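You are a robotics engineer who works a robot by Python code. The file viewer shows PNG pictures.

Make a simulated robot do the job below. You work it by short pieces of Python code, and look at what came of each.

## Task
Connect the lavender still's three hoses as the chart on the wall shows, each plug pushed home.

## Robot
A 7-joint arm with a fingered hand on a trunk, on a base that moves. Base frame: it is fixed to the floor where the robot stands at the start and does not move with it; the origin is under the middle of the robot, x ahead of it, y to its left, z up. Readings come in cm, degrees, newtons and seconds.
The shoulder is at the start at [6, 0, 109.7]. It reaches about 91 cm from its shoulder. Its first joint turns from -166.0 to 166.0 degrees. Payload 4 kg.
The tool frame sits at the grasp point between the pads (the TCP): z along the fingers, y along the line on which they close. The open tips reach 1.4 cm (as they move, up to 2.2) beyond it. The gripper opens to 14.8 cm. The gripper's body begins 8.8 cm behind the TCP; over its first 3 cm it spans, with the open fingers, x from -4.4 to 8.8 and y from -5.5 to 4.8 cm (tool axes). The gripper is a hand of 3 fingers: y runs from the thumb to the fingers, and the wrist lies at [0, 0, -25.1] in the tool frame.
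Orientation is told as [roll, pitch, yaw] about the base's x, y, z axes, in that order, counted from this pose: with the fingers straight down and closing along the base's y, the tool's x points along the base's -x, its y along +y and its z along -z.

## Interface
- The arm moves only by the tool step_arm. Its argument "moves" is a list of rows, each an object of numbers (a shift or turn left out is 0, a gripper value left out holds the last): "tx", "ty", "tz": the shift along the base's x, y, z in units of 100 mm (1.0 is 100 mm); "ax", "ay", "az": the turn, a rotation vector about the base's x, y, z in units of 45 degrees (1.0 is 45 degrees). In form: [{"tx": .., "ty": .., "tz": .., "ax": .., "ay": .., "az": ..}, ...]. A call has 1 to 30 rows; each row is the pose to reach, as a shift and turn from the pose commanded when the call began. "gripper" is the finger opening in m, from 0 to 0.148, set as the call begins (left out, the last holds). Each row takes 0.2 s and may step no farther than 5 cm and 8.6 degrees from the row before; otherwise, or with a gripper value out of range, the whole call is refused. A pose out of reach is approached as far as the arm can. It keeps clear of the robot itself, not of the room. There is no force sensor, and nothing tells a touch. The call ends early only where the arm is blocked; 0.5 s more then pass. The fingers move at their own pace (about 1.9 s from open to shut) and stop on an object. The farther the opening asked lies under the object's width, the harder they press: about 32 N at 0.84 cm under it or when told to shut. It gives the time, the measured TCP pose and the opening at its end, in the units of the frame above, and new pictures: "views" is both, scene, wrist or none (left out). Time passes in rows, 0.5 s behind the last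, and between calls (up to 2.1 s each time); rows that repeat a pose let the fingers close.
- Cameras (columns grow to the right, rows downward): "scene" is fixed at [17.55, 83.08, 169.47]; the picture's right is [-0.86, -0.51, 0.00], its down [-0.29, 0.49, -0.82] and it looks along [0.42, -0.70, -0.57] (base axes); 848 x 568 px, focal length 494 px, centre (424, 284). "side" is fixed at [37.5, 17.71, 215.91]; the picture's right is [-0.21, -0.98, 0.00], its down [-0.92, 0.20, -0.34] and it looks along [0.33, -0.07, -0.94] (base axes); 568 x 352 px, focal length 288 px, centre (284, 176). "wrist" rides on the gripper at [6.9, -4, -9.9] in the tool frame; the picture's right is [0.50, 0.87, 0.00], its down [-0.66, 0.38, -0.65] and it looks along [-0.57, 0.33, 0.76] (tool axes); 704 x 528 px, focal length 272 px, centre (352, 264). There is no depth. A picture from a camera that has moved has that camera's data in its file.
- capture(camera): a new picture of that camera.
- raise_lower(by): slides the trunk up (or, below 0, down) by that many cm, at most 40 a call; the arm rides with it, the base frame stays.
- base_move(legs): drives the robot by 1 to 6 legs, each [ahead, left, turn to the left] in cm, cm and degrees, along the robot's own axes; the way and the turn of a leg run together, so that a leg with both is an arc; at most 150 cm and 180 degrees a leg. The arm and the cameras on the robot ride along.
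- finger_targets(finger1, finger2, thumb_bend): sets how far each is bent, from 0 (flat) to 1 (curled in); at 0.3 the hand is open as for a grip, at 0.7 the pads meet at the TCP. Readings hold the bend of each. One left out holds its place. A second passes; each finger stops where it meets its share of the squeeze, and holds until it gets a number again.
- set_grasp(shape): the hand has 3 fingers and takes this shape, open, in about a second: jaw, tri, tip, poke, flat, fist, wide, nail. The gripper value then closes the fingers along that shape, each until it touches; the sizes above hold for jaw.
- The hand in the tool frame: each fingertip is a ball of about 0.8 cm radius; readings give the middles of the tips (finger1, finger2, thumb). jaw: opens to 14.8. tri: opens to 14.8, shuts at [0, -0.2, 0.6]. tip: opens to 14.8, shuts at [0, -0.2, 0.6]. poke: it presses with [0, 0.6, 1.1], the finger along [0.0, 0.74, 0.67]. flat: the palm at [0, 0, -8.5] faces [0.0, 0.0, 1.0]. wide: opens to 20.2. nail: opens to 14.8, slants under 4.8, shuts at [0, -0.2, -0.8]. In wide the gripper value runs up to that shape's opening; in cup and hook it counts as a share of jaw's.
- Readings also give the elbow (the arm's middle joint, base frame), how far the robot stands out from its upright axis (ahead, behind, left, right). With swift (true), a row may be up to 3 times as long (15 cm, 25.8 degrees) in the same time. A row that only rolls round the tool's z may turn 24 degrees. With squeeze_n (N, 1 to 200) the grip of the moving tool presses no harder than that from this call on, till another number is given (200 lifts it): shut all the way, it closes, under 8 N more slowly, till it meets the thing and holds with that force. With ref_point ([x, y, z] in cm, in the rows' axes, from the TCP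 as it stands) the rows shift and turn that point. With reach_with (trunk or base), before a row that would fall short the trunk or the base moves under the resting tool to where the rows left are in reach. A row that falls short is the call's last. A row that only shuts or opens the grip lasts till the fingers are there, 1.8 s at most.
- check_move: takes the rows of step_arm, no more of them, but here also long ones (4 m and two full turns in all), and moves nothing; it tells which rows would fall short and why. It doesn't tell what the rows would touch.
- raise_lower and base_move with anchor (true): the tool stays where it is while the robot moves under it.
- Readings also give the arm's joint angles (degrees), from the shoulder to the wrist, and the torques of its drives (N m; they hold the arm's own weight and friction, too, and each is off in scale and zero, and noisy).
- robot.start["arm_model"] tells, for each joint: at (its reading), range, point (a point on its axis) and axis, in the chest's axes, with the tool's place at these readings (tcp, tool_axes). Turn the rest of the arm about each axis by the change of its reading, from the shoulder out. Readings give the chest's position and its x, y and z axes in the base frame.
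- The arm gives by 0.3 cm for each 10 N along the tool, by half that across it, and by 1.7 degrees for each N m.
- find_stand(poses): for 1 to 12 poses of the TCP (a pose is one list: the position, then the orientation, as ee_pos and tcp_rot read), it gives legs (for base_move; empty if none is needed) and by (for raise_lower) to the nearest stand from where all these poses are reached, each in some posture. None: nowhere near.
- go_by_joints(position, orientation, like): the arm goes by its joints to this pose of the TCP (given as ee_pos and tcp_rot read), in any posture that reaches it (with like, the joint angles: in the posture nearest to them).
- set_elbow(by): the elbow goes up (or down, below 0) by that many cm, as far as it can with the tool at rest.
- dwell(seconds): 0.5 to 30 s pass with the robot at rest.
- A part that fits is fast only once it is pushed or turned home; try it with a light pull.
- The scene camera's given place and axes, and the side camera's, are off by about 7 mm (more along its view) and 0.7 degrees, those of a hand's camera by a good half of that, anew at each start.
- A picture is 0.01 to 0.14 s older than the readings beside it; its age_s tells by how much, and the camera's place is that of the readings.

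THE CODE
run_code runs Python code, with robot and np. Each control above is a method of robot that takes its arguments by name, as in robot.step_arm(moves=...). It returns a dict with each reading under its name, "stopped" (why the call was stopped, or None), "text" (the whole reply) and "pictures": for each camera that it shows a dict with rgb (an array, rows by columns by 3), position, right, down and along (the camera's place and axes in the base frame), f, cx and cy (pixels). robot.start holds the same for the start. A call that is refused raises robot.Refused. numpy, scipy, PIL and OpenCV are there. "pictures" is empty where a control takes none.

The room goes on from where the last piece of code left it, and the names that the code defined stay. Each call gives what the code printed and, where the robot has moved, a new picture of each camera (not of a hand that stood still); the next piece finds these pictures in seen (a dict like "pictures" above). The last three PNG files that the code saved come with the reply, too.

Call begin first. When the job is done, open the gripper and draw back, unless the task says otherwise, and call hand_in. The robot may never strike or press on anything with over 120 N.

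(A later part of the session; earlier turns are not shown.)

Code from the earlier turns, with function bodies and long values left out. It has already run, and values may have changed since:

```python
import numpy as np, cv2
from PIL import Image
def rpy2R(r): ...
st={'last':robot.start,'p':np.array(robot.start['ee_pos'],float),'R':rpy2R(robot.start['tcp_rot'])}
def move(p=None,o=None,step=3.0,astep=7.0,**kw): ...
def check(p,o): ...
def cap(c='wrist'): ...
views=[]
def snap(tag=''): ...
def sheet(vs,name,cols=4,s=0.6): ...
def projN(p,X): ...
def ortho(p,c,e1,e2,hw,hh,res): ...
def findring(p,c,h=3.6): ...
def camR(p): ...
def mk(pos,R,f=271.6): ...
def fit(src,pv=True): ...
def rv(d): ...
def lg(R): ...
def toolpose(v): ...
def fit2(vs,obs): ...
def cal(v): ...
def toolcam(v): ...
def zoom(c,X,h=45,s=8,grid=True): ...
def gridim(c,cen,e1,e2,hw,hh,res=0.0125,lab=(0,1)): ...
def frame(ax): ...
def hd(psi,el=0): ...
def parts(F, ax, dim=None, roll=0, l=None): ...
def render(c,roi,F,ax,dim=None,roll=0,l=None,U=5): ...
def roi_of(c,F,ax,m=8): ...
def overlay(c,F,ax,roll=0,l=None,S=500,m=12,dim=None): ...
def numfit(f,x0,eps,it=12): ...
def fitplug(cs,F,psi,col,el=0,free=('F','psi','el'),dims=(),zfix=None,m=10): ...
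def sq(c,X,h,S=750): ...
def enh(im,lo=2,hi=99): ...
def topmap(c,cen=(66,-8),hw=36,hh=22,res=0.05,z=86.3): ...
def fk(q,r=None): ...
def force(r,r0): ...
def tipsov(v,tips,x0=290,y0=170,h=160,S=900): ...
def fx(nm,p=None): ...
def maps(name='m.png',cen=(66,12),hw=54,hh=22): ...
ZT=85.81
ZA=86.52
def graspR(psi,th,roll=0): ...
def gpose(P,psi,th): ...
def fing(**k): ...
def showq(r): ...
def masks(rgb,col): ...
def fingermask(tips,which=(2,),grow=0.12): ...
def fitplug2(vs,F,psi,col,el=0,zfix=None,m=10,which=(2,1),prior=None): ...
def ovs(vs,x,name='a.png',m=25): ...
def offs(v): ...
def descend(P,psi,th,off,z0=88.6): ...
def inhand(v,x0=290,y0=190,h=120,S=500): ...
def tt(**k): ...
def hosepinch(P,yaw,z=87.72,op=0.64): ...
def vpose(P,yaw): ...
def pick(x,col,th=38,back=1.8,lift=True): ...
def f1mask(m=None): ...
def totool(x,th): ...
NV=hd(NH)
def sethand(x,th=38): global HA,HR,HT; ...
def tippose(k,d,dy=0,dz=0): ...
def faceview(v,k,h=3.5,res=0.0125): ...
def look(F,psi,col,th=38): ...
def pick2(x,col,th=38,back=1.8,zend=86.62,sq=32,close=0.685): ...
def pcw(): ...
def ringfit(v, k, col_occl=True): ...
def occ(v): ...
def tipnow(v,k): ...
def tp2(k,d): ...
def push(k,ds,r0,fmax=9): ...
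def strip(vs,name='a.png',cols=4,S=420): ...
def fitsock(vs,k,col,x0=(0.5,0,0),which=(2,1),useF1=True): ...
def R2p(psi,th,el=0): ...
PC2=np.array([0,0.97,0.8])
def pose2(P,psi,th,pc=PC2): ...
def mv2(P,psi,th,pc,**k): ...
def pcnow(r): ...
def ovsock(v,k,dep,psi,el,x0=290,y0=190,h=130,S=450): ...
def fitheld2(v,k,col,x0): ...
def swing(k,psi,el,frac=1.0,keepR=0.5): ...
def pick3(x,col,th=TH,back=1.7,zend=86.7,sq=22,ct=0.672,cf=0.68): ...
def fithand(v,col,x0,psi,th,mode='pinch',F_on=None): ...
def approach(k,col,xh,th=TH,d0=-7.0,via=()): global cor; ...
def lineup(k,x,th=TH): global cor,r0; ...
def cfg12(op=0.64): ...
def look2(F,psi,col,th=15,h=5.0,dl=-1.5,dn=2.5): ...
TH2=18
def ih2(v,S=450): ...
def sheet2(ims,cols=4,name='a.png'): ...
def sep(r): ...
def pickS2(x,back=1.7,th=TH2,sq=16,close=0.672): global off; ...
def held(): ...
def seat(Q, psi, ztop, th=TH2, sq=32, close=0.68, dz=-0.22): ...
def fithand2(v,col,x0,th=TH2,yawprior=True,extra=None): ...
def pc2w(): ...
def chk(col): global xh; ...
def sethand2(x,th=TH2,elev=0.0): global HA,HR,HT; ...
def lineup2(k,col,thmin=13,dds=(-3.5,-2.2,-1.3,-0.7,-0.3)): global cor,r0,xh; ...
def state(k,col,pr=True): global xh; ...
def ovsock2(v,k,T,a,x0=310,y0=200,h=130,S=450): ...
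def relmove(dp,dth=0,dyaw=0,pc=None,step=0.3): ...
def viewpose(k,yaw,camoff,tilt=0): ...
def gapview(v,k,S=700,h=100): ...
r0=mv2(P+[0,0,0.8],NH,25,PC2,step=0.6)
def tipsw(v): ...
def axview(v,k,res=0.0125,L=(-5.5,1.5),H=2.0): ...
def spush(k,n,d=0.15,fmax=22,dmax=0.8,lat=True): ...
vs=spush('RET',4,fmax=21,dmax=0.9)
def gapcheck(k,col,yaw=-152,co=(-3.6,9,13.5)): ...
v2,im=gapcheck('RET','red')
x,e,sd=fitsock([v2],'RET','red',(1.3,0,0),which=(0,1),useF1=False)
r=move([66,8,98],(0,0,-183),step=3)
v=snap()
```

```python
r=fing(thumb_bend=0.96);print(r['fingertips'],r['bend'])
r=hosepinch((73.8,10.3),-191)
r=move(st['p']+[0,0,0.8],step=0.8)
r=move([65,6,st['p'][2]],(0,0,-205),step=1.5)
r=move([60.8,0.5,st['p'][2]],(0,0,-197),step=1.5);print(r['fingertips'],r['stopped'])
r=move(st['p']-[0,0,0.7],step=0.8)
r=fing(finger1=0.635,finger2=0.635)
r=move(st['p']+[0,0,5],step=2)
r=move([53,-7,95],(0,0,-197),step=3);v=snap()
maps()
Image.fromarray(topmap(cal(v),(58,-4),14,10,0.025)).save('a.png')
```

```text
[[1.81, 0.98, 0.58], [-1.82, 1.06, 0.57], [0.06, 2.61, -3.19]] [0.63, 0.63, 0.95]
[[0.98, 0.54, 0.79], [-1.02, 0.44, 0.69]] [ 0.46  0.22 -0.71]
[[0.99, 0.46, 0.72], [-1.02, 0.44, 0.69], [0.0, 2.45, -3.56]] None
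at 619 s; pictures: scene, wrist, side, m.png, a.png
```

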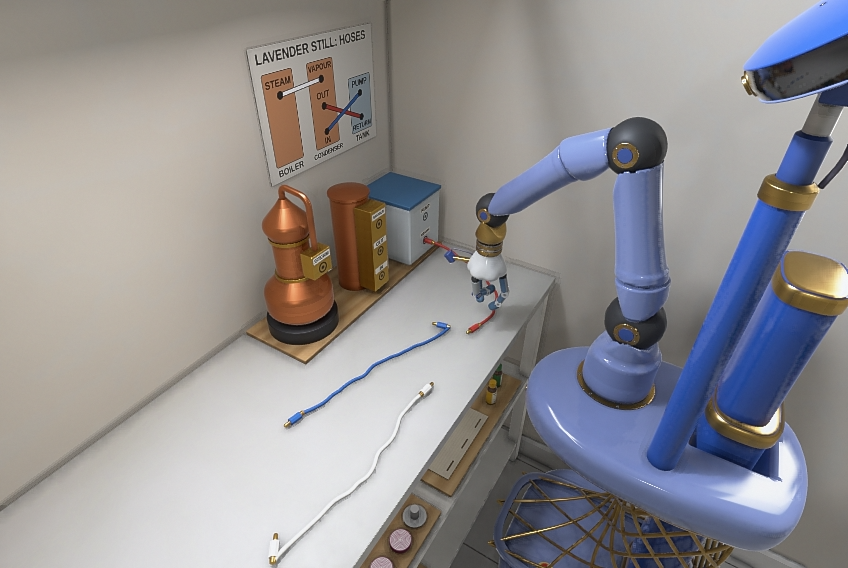

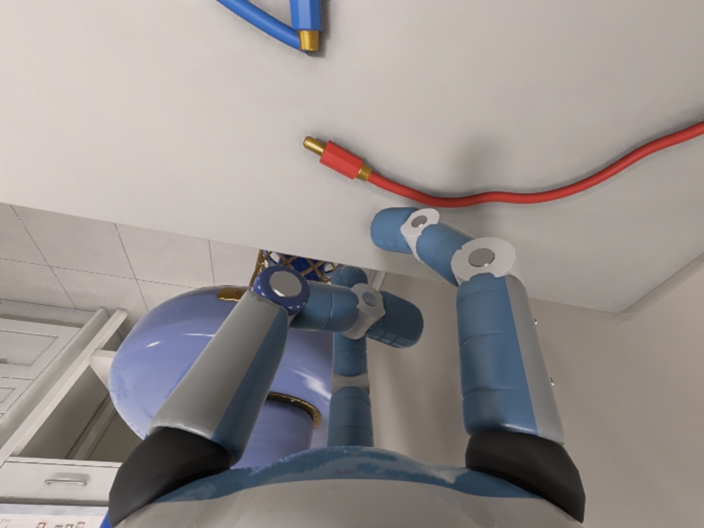

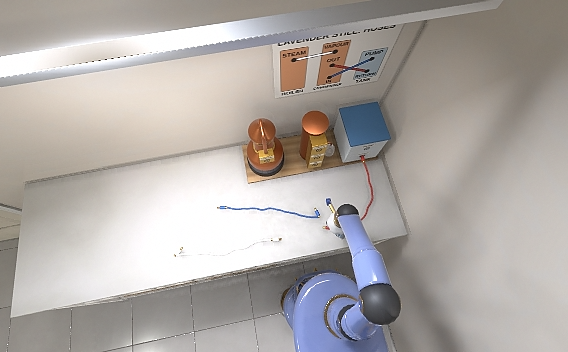

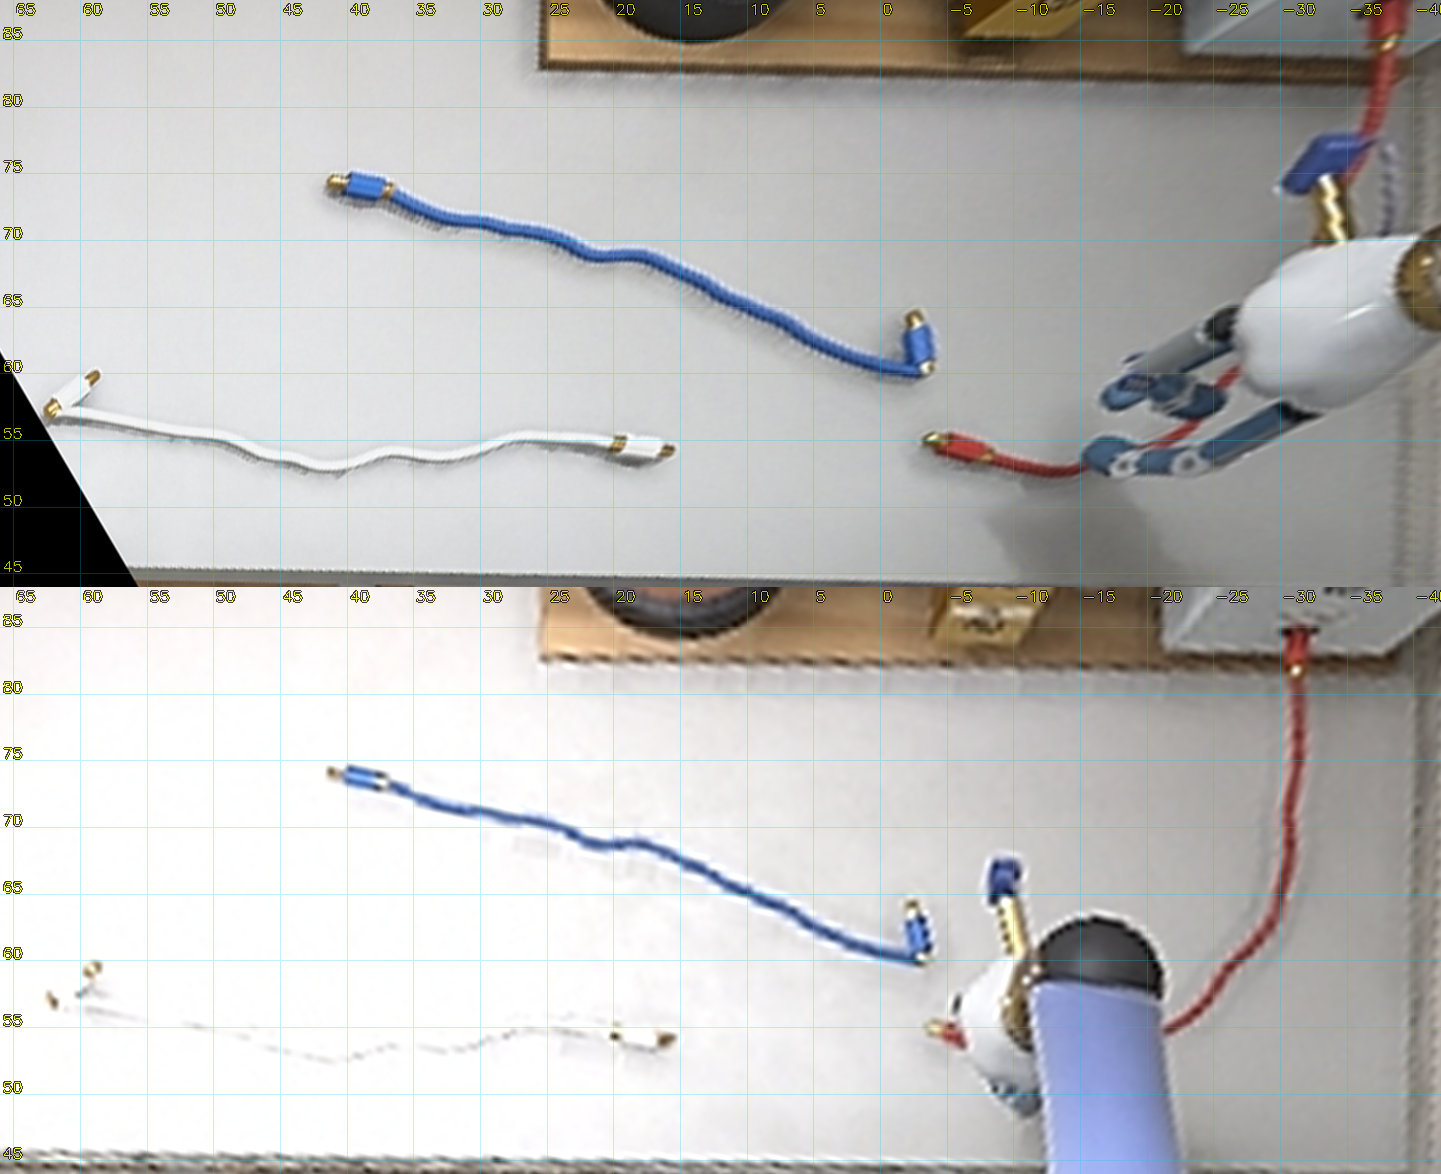

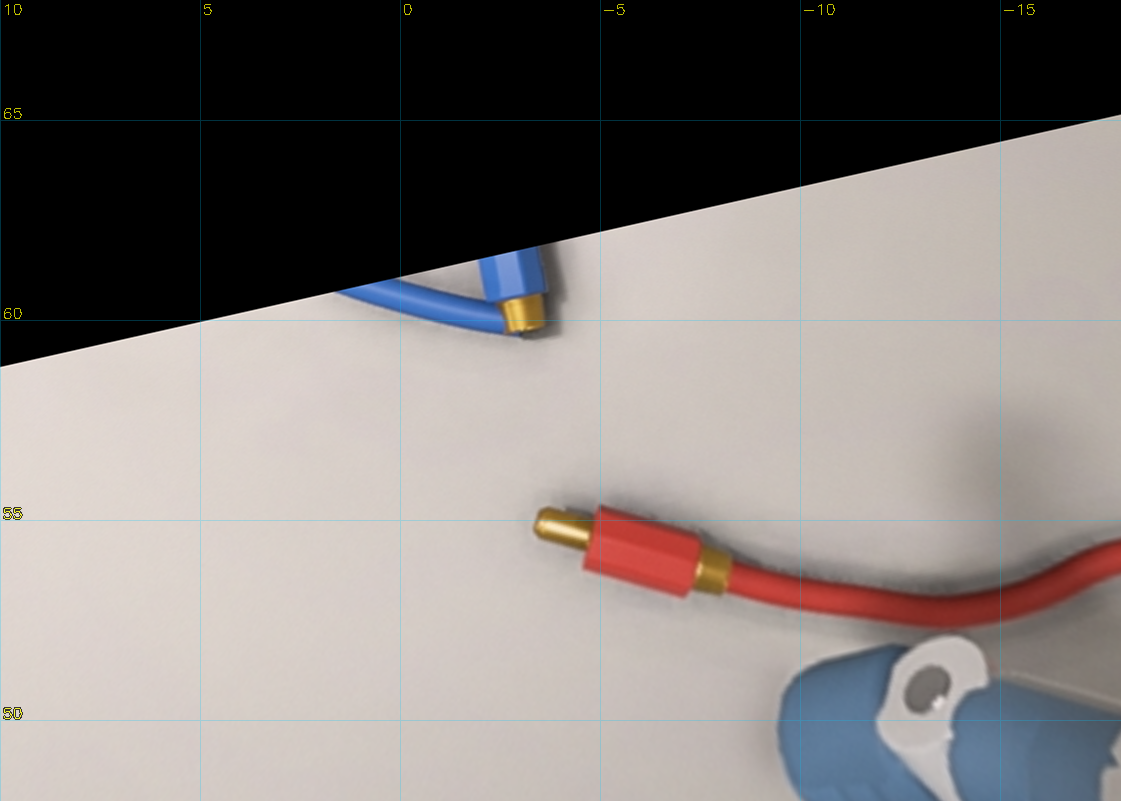

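```python
xs,e,sd=fitplug2([v],(54.6,-4.8,ZA),76,'red',zfix=ZA,which=(0,1));print(xs,e,sd)
Image.open('a.png').save('b.png')
r=move([58,-4,95],(0,0,-140),step=3)
r=fing(thumb_bend=0.96,finger1=0.635,finger2=0.635)
xb,vb=look2((63.1,-2.6,ZA),5,'blue')
```

```text
[54.68 -4.76 86.52 74.06 -0.3 ] 131.50973864642998 [0.01 0.01 0.01 0.43 0.48]
look [63.23 -2.52 86.52 11.72  0.46] 696
at 625 s; pictures: scene, wrist, side, b.png
```

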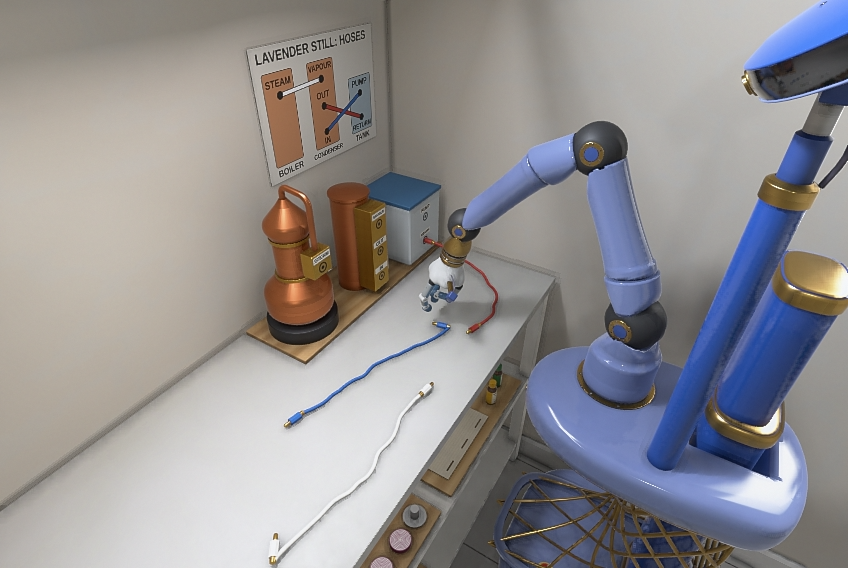

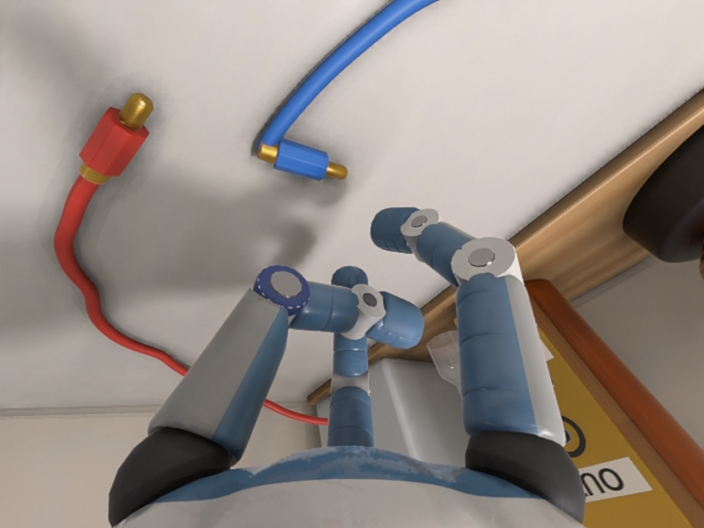

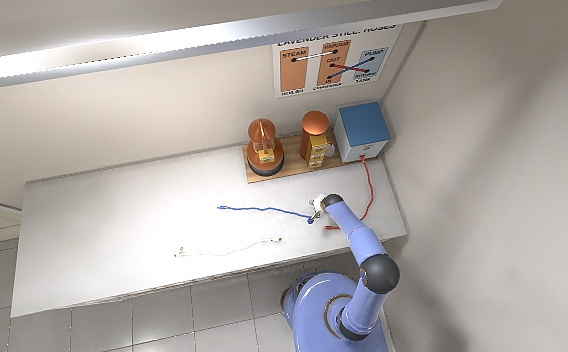

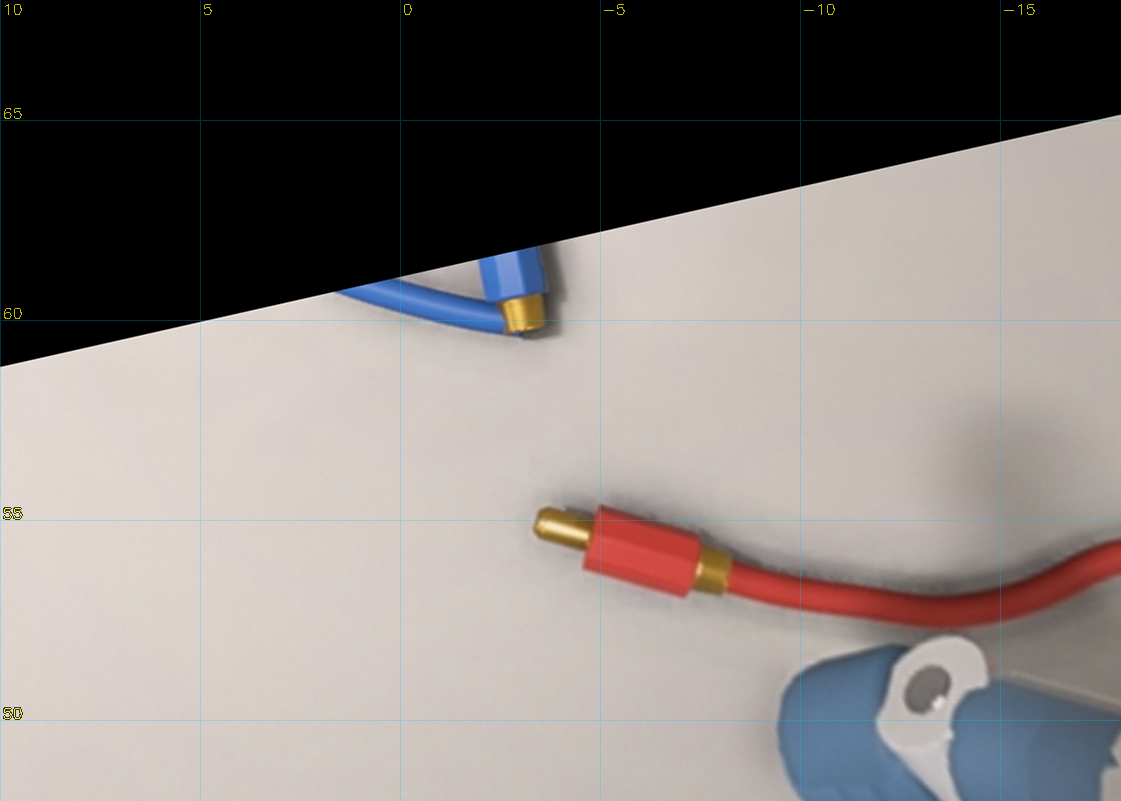

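```python
xs2,e,sd=fitplug2([v,vb],xs[:3],xs[3],'red',zfix=None,which=(0,1));print(xs2,e,sd)
sheet2([overlay(cal(vb),xb[:3],hd(xb[3],xb[4]),S=600),overlay(cal(vb),xs2[:3],hd(xs2[3],xs2[4]),S=600)],2)
Image.fromarray(topmap(cal(vb),(59,-3),7,7,0.0175,z=ZA)).save('b.png')
```

```text
[54.72 -4.75 86.6  74.04 -1.83] 339.90491790958777 [0.01 0.01 0.03 0.16 0.44]
at 625 s; pictures: a.png, b.png
```

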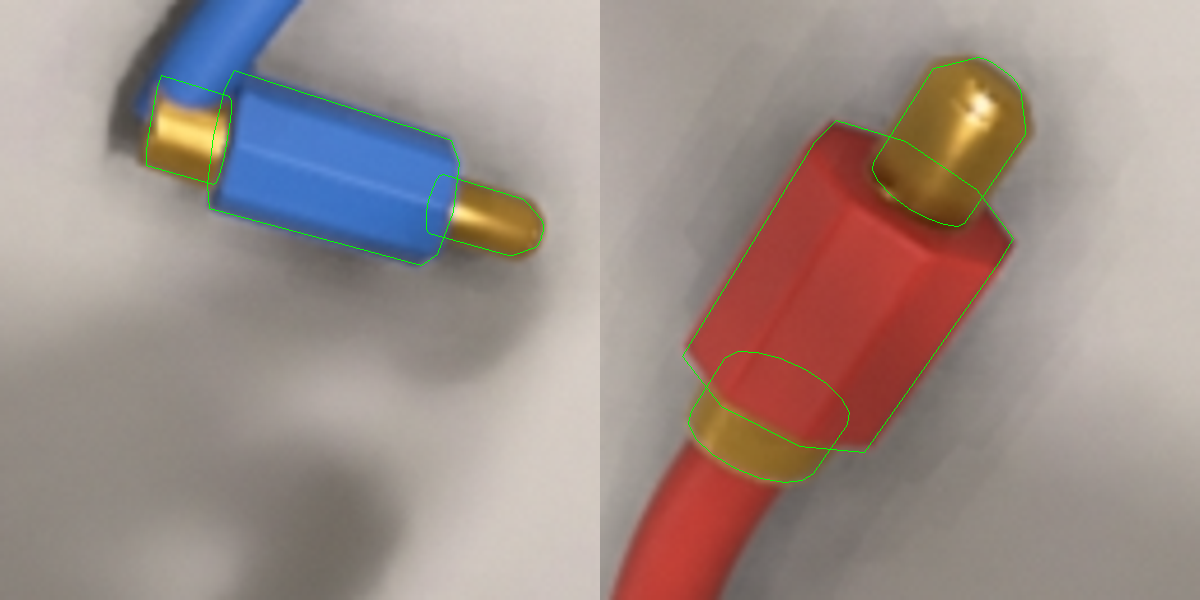

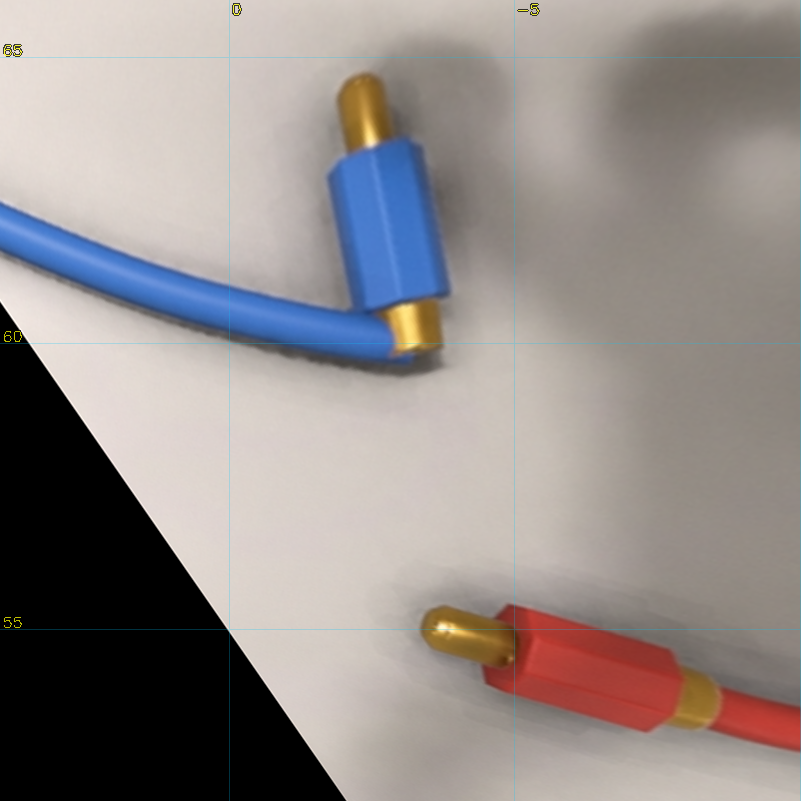

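```python
vs=pickS2(xb,back=1.25)
ims=[ih2(q) for q in vs[:2]];xh=np.array([1.25,0,-0.2,0,0.]);print(chk('blue'));sheet2(ims,3)
```

```text
86.87 [62.04 -2.78 86.91] [-1.35 -0.33  1.82]
86.77 [62.04 -2.77 86.87] [-1.93  0.18  1.21]
86.68 [61.93 -2.85 86.79] [-2.36  0.93  0.79]
[[1.46, 0.77, 0.81], [-1.24, 0.6, 0.62]] 2.71
[[1.43, 0.68, 0.85], [-1.35, 0.38, 0.76]] 2.8
[ 1.01 -0.22 -0.65 -9.97 -1.84] {'e': 133.2, 'behind': 1.47, 'tips_above': 0.46, 'yaw': -6.4, 'sep': 2.8}
True
at 636 s; pictures: scene, wrist, side, a.png
```

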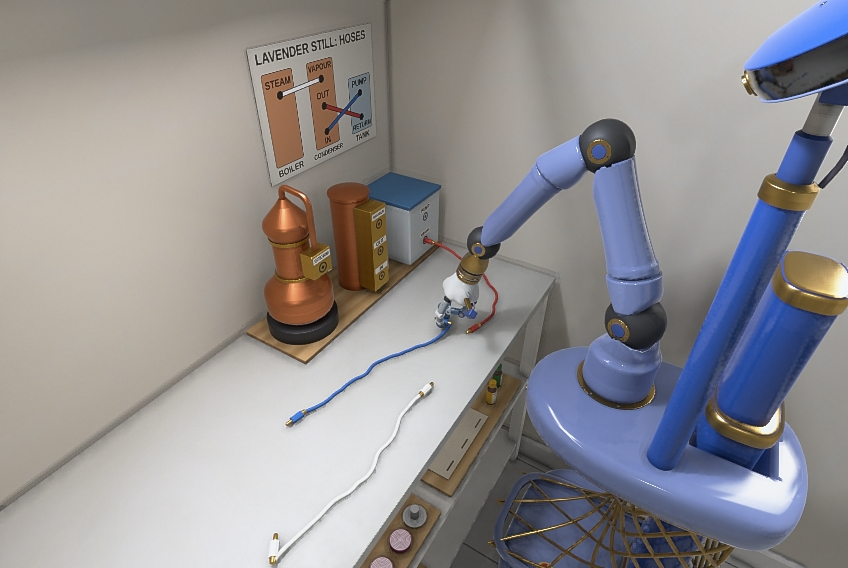

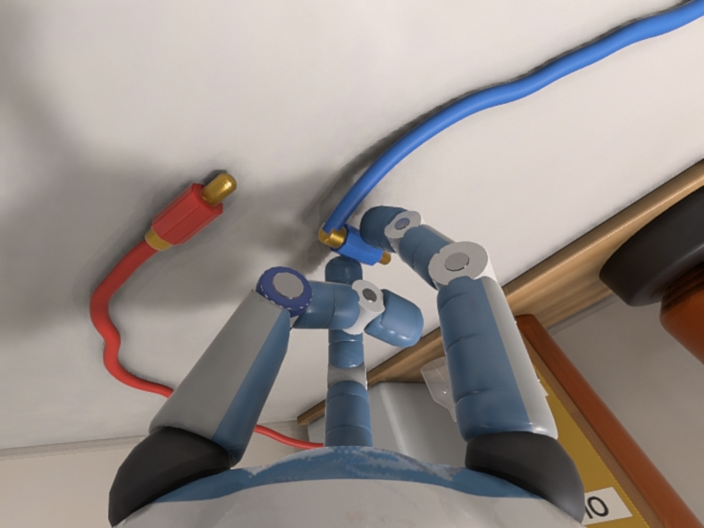

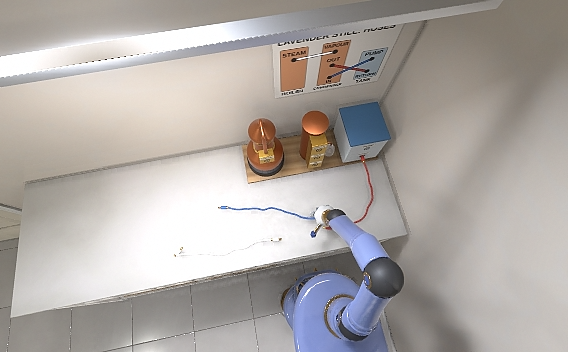

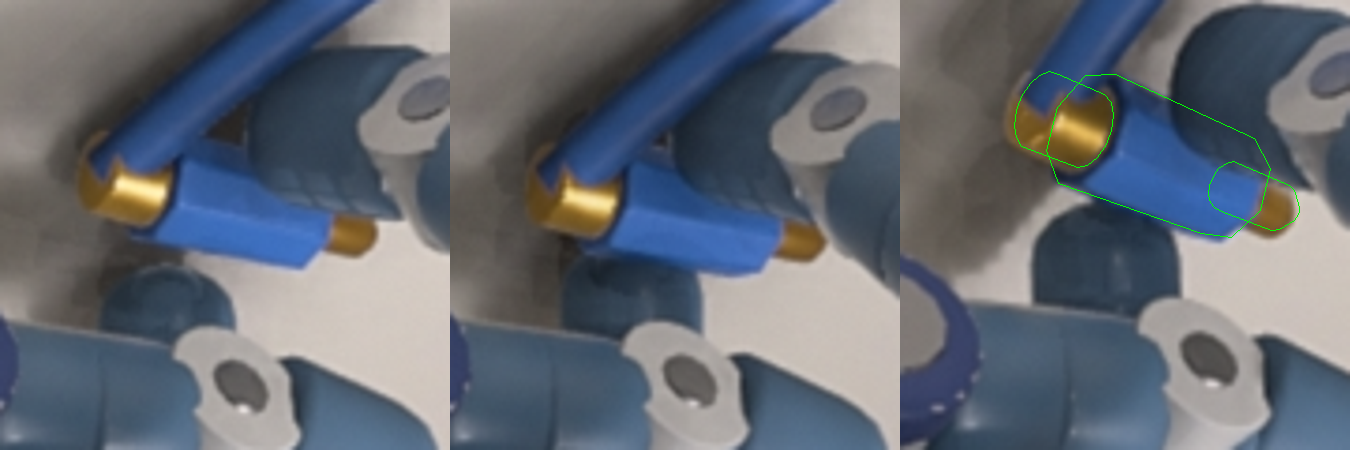

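```python
def plugC(x=None):
    x=xh if x is None else x;R=R2p(0,TH2);return PC2+R.T@(x[:3]-1.325*hd(x[3],x[4]))
def mvC(P,psi,th=TH2,**k): return mv2(P,psi-xh[3],th,plugC(),**k)
Qs=xs2[:3]-1.325*hd(xs2[3]);ps=xs2[3]-180;ztop=ZA+1.45;print(Qs,ps)
ims=[]
r=move(st['p']+[0,0,0.8],step=0.5)
r=mvC((57.5,-5.0,88.75),-50,step=1.2,astep=6);ok=chk('blue')
if ok:
    r=mvC((Qs[0],Qs[1],88.7),ps,step=1.0,astep=6);ok=chk('blue');v=views[-1];off=offs(v);print(off)
sheet2(ims,2)
```

```text
[54.35 -6.03 86.6 ] -105.96039336437933
[  2.07  -0.1   -1.92  -4.42 -24.4 ] {'e': 176.3, 'behind': 3.02, 'tips_above': 0.68, 'yaw': -3.1, 'sep': 2.6}
at 639 s; pictures: scene, wrist, side, a.png
```

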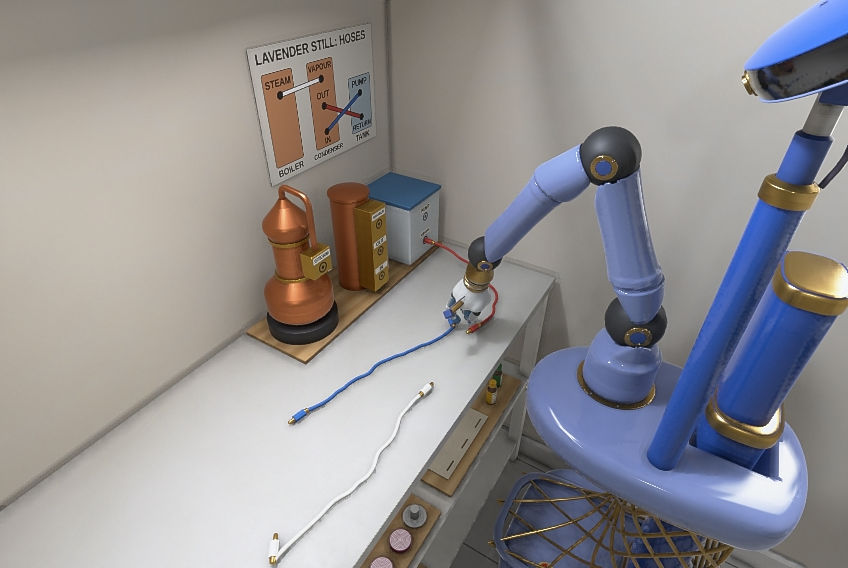

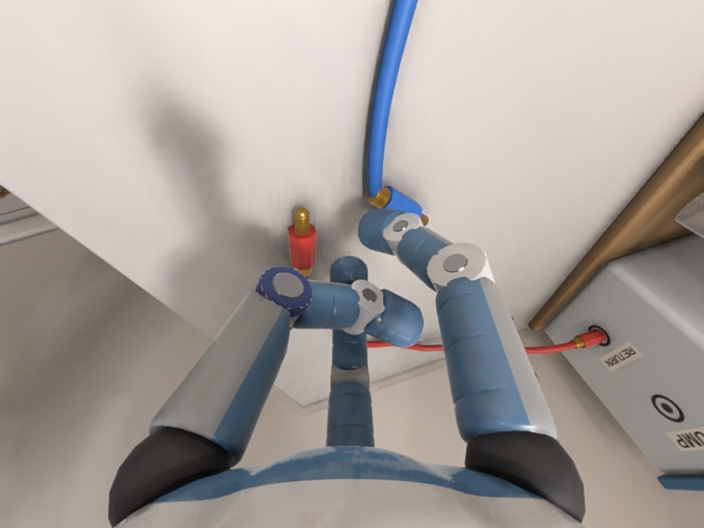

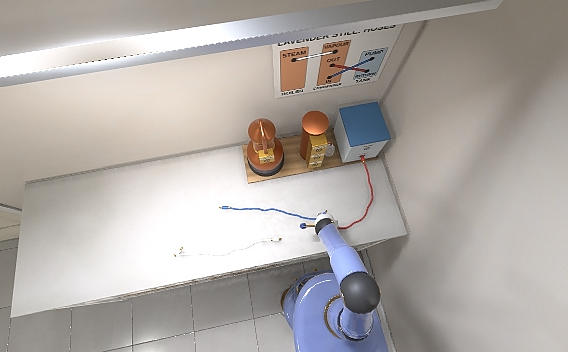

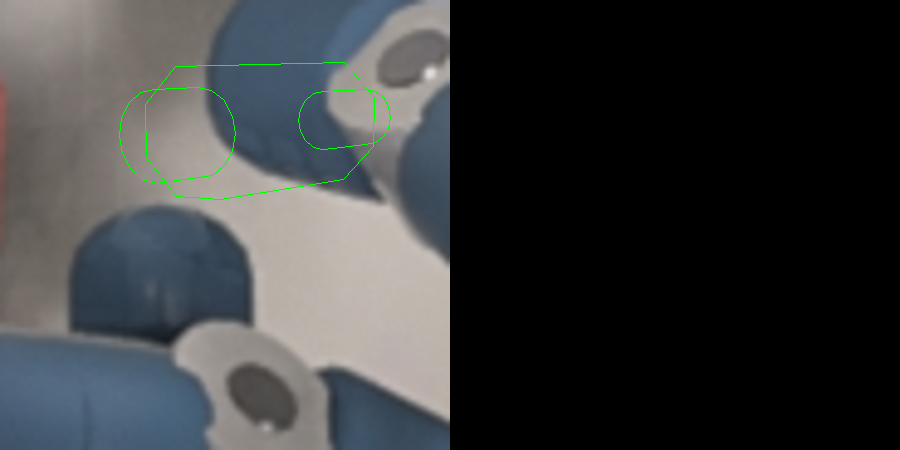

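```python
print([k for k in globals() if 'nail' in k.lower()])
r=move(st['p']+[0,0,6],step=2)
r=move([62,-12,97],(0,0,-130),step=2)
r=fing(finger1=0.55,finger2=0.55);r=fing(thumb_bend=0.55)
r=robot.set_grasp(shape='nail');st['last']=r;print(r['fingertips'],r.get('bend'))
ims=[];ims2=[]
for g in (0.06,0.048,0.035,0.024,0.014,0.005):
    r=move(st['p'],gripper=g);r=robot.dwell(seconds=0.8);st['last']=r;print(g,r['gripper_width'],r['fingertips'],r.get('bend'))
    v=snap();ims.append(inhand(v,230,150,300,450));ims2.append(sq(fx('scene'),st['p']+[0,0,3],30,450))
sheet2(ims2,3);Image.open('a.png').save('b.png');sheet2(ims,3)
```

```text
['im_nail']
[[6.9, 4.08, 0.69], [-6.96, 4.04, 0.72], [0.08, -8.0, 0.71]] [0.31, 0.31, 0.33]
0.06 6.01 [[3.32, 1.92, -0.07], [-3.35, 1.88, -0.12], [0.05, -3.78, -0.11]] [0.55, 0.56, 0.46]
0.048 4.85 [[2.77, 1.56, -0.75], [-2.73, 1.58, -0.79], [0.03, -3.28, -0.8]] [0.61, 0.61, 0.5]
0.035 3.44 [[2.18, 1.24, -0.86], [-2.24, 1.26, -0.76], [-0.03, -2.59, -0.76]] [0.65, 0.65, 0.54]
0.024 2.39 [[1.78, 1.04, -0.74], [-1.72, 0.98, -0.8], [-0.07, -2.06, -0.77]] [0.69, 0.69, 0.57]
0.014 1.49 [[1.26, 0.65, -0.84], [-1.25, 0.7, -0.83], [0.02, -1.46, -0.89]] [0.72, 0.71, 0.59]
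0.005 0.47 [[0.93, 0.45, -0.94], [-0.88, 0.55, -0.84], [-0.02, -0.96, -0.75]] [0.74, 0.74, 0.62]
at 659 s; pictures: scene, wrist, side, b.png, a.png
```

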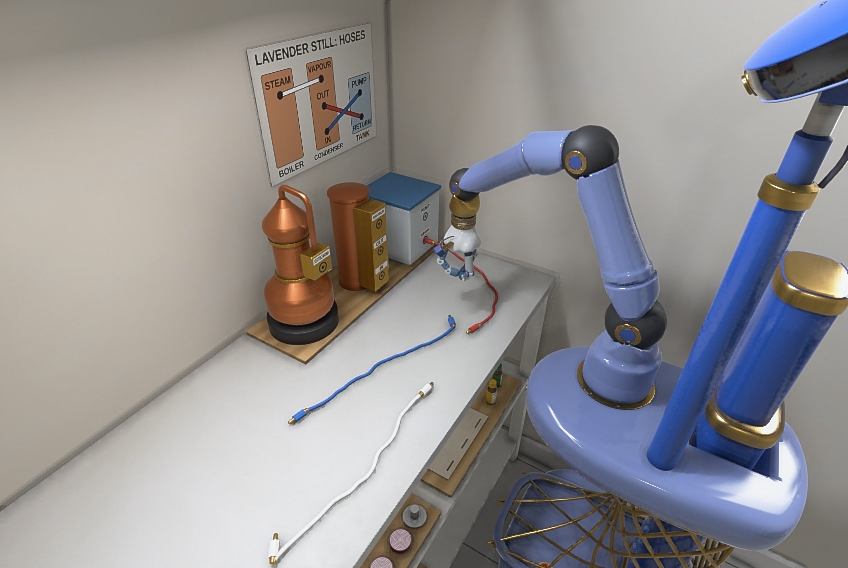

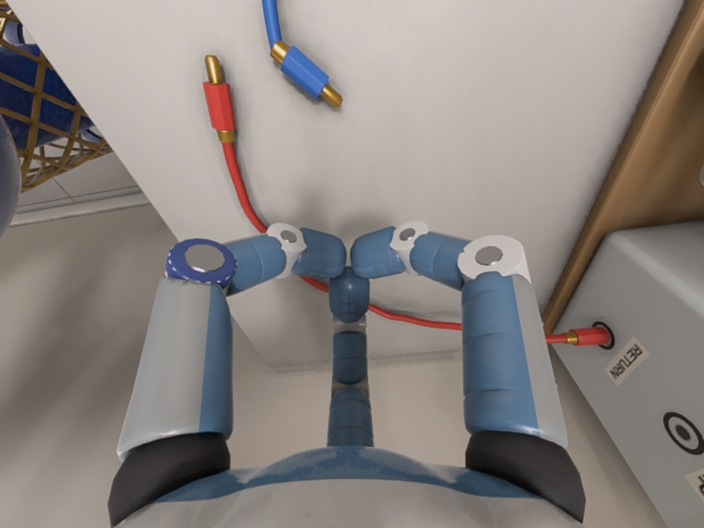

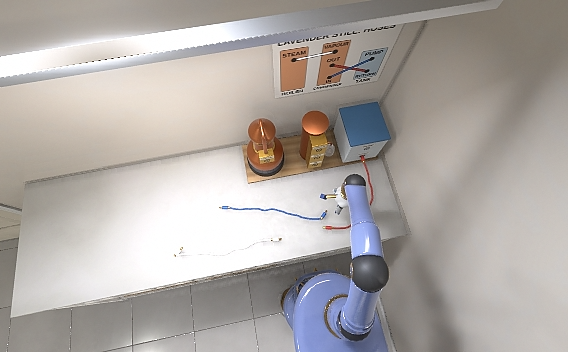

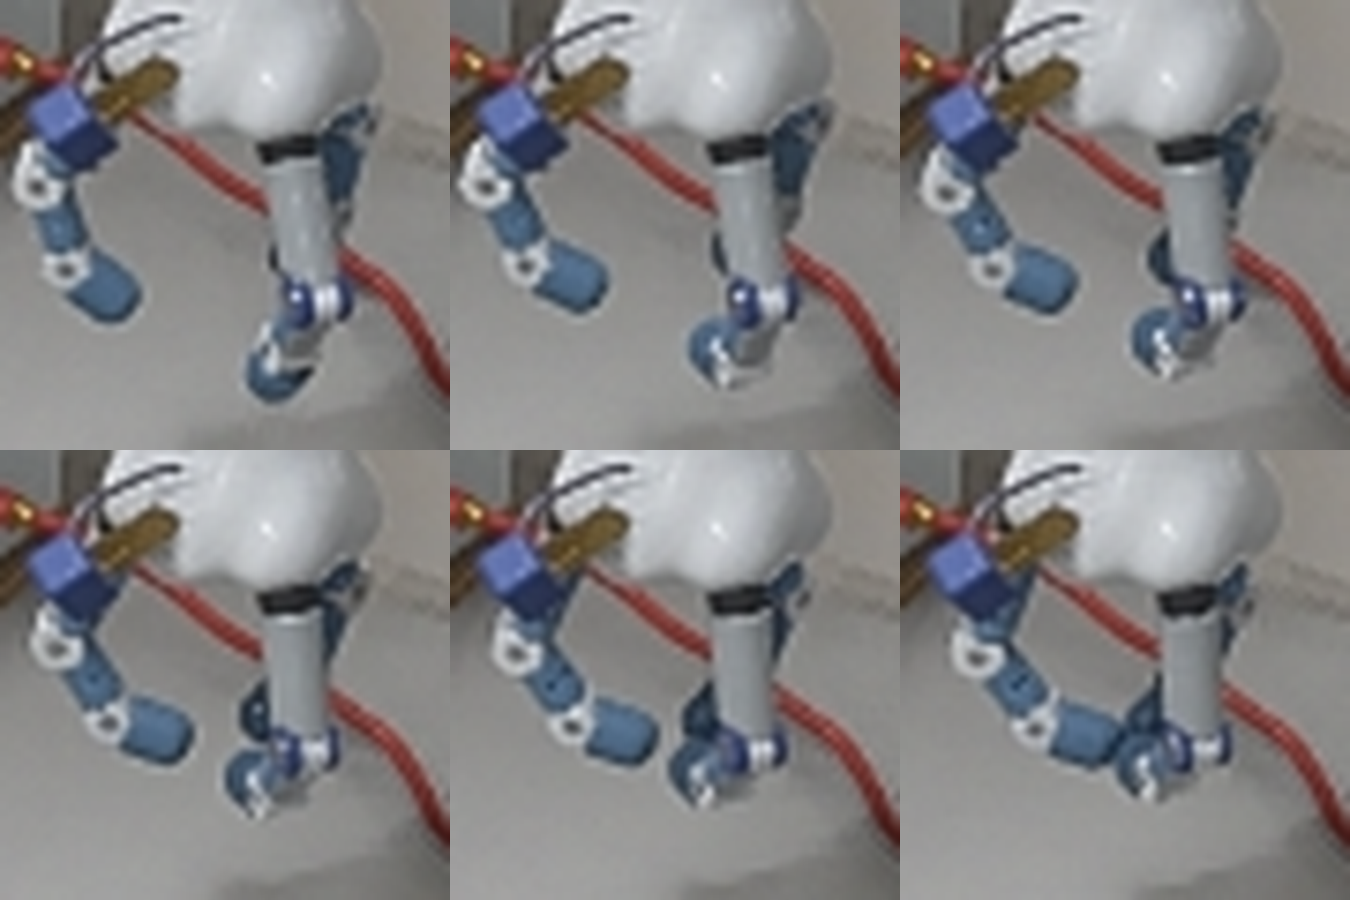

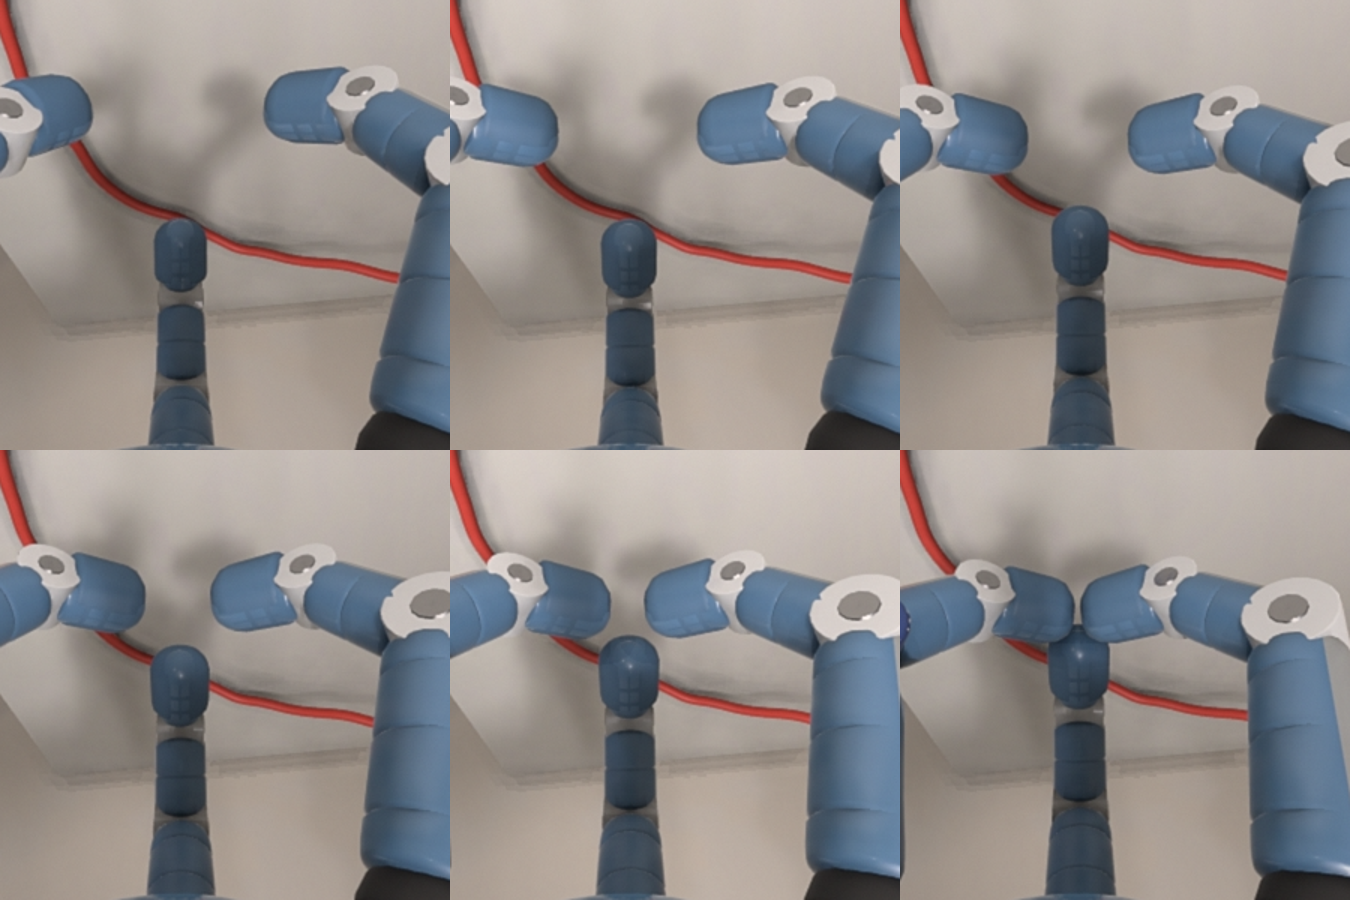

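```python
r=robot.set_grasp(shape='jaw');st['last']=r
cfg12(0.645);r=fing(thumb_bend=0.96)
robot.step_arm(moves=[{'tx':0}],squeeze_n=24)
def tiph(r):
    R=rpy2R(r['tcp_rot']);return np.array([(np.array(r['ee_pos'])+R@np.array(t))[2]-ZT for t in r['fingertips'][:2]])
for th in (0,20,38):
    P=np.array([66,-16,0.]);r=move(*pose2(P+[0,0,88.2],-40,th),step=2);off=offs(snap())
    r0=mv2(P+[0,0,87.2],-40,th,PC2,step=0.6);out=[]
    for z in (86.9,86.75,86.6,86.45,86.3):
        r=mv2(P+[0,0,z],-40,th,PC2,step=0.3);F=force(r,r0);v=snap();print(th,z,tiph(r),(tipsw(v)[:,2]-ZT),F,r['fingertips'][:2])
        if F[2]<-7: break
    r=mv2(P+[0,0,88.2],-40,th,PC2,step=0.8)
```

```text
[[1.69, 1.02, 0.53], [-1.74, 1.1, 0.66], [0.05, 2.81, -3.87]]
0 86.9 [1.42 1.3 ] [1.46 1.33] [-0.14 -0.11 -0.33] [[1.69, 1.02, 0.53], [-1.74, 1.1, 0.66]]
0 86.75 [1.4  1.28] [1.44 1.31] [ 0.92 -0.45 -1.84] [[1.69, 1.02, 0.53], [-1.74, 1.1, 0.66]]
0 86.6 [1.24 1.12] [1.24 1.12] [ 0.09 -0.02 -0.5 ] [[1.69, 1.02, 0.53], [-1.74, 1.1, 0.66]]
0 86.45 [1.2  1.15] [1.12 1.07] [ 0.35 -0.01 -1.49] [[1.57, 0.96, 0.6], [-1.74, 1.1, 0.66]]
0 86.3 [1.25 1.27] [1.16 1.17] [ 0.6   1.16 -6.31] [[1.57, 0.96, 0.6], [-1.61, 0.94, 0.6]]
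20 86.9 [1.12 1.25] [1.18 1.3 ] [ 1.27 -0.05 -1.57] [[1.63, 0.89, 0.58], [-1.73, 1.03, 0.5]]
20 86.75 [1.13 1.13] [1.18 1.18] [-0.33  0.18 -2.72] [[1.63, 1.06, 0.63], [-1.59, 1.03, 0.62]]
20 86.6 [1.09 1.1 ] [1.07 1.08] [ 1.53  0.1  -5.98] [[1.63, 1.06, 0.63], [-1.78, 0.88, 0.55]]
20 86.45 [1.11 1.21] [1.18 1.29] [  1.86  -2.27 -12.06] [[1.54, 0.92, 0.64], [-1.59, 0.98, 0.55]]
38 86.9 [1.33 1.38] [1.37 1.41] [-0.75 -0.11  0.01] [[1.62, 0.91, 0.55], [-1.59, 0.98, 0.55]]
38 86.75 [1.01 1.11] [1.07 1.17] [ 0.17 -0.25 -3.62] [[1.75, 0.95, 0.65], [-1.59, 0.98, 0.55]]
38 86.6 [1.19 1.12] [1.22 1.15] [ 0.8  -1.16 -9.82] [[1.71, 1.13, 0.51], [-1.58, 1.16, 0.62]]
at 684 s; pictures: scene, wrist, side
```

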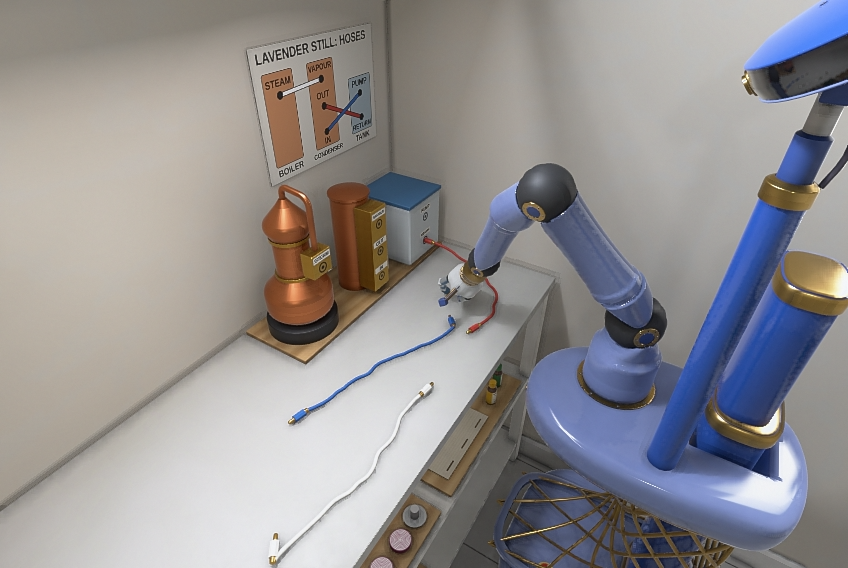

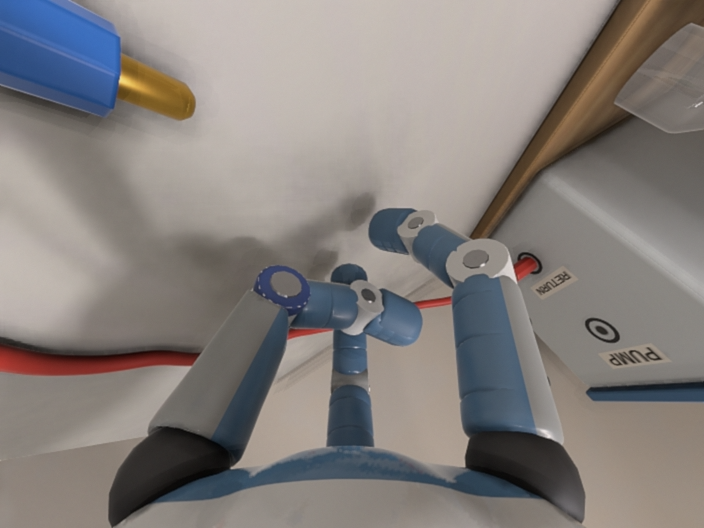

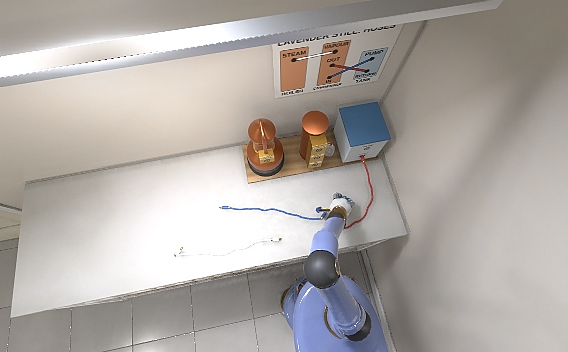

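```python
r=move(st['p']+[0,0,5],step=2)
r=move([53,-7,96],(0,0,-170),step=2.5);v=snap()
r=fing(thumb_bend=0.96,finger1=0.635,finger2=0.635)
maps()
Image.fromarray(topmap(cal(v),(58,-2),14,10,0.025)).save('a.png')
```

```text
at 688 s; pictures: scene, wrist, side, m.png, a.png
```

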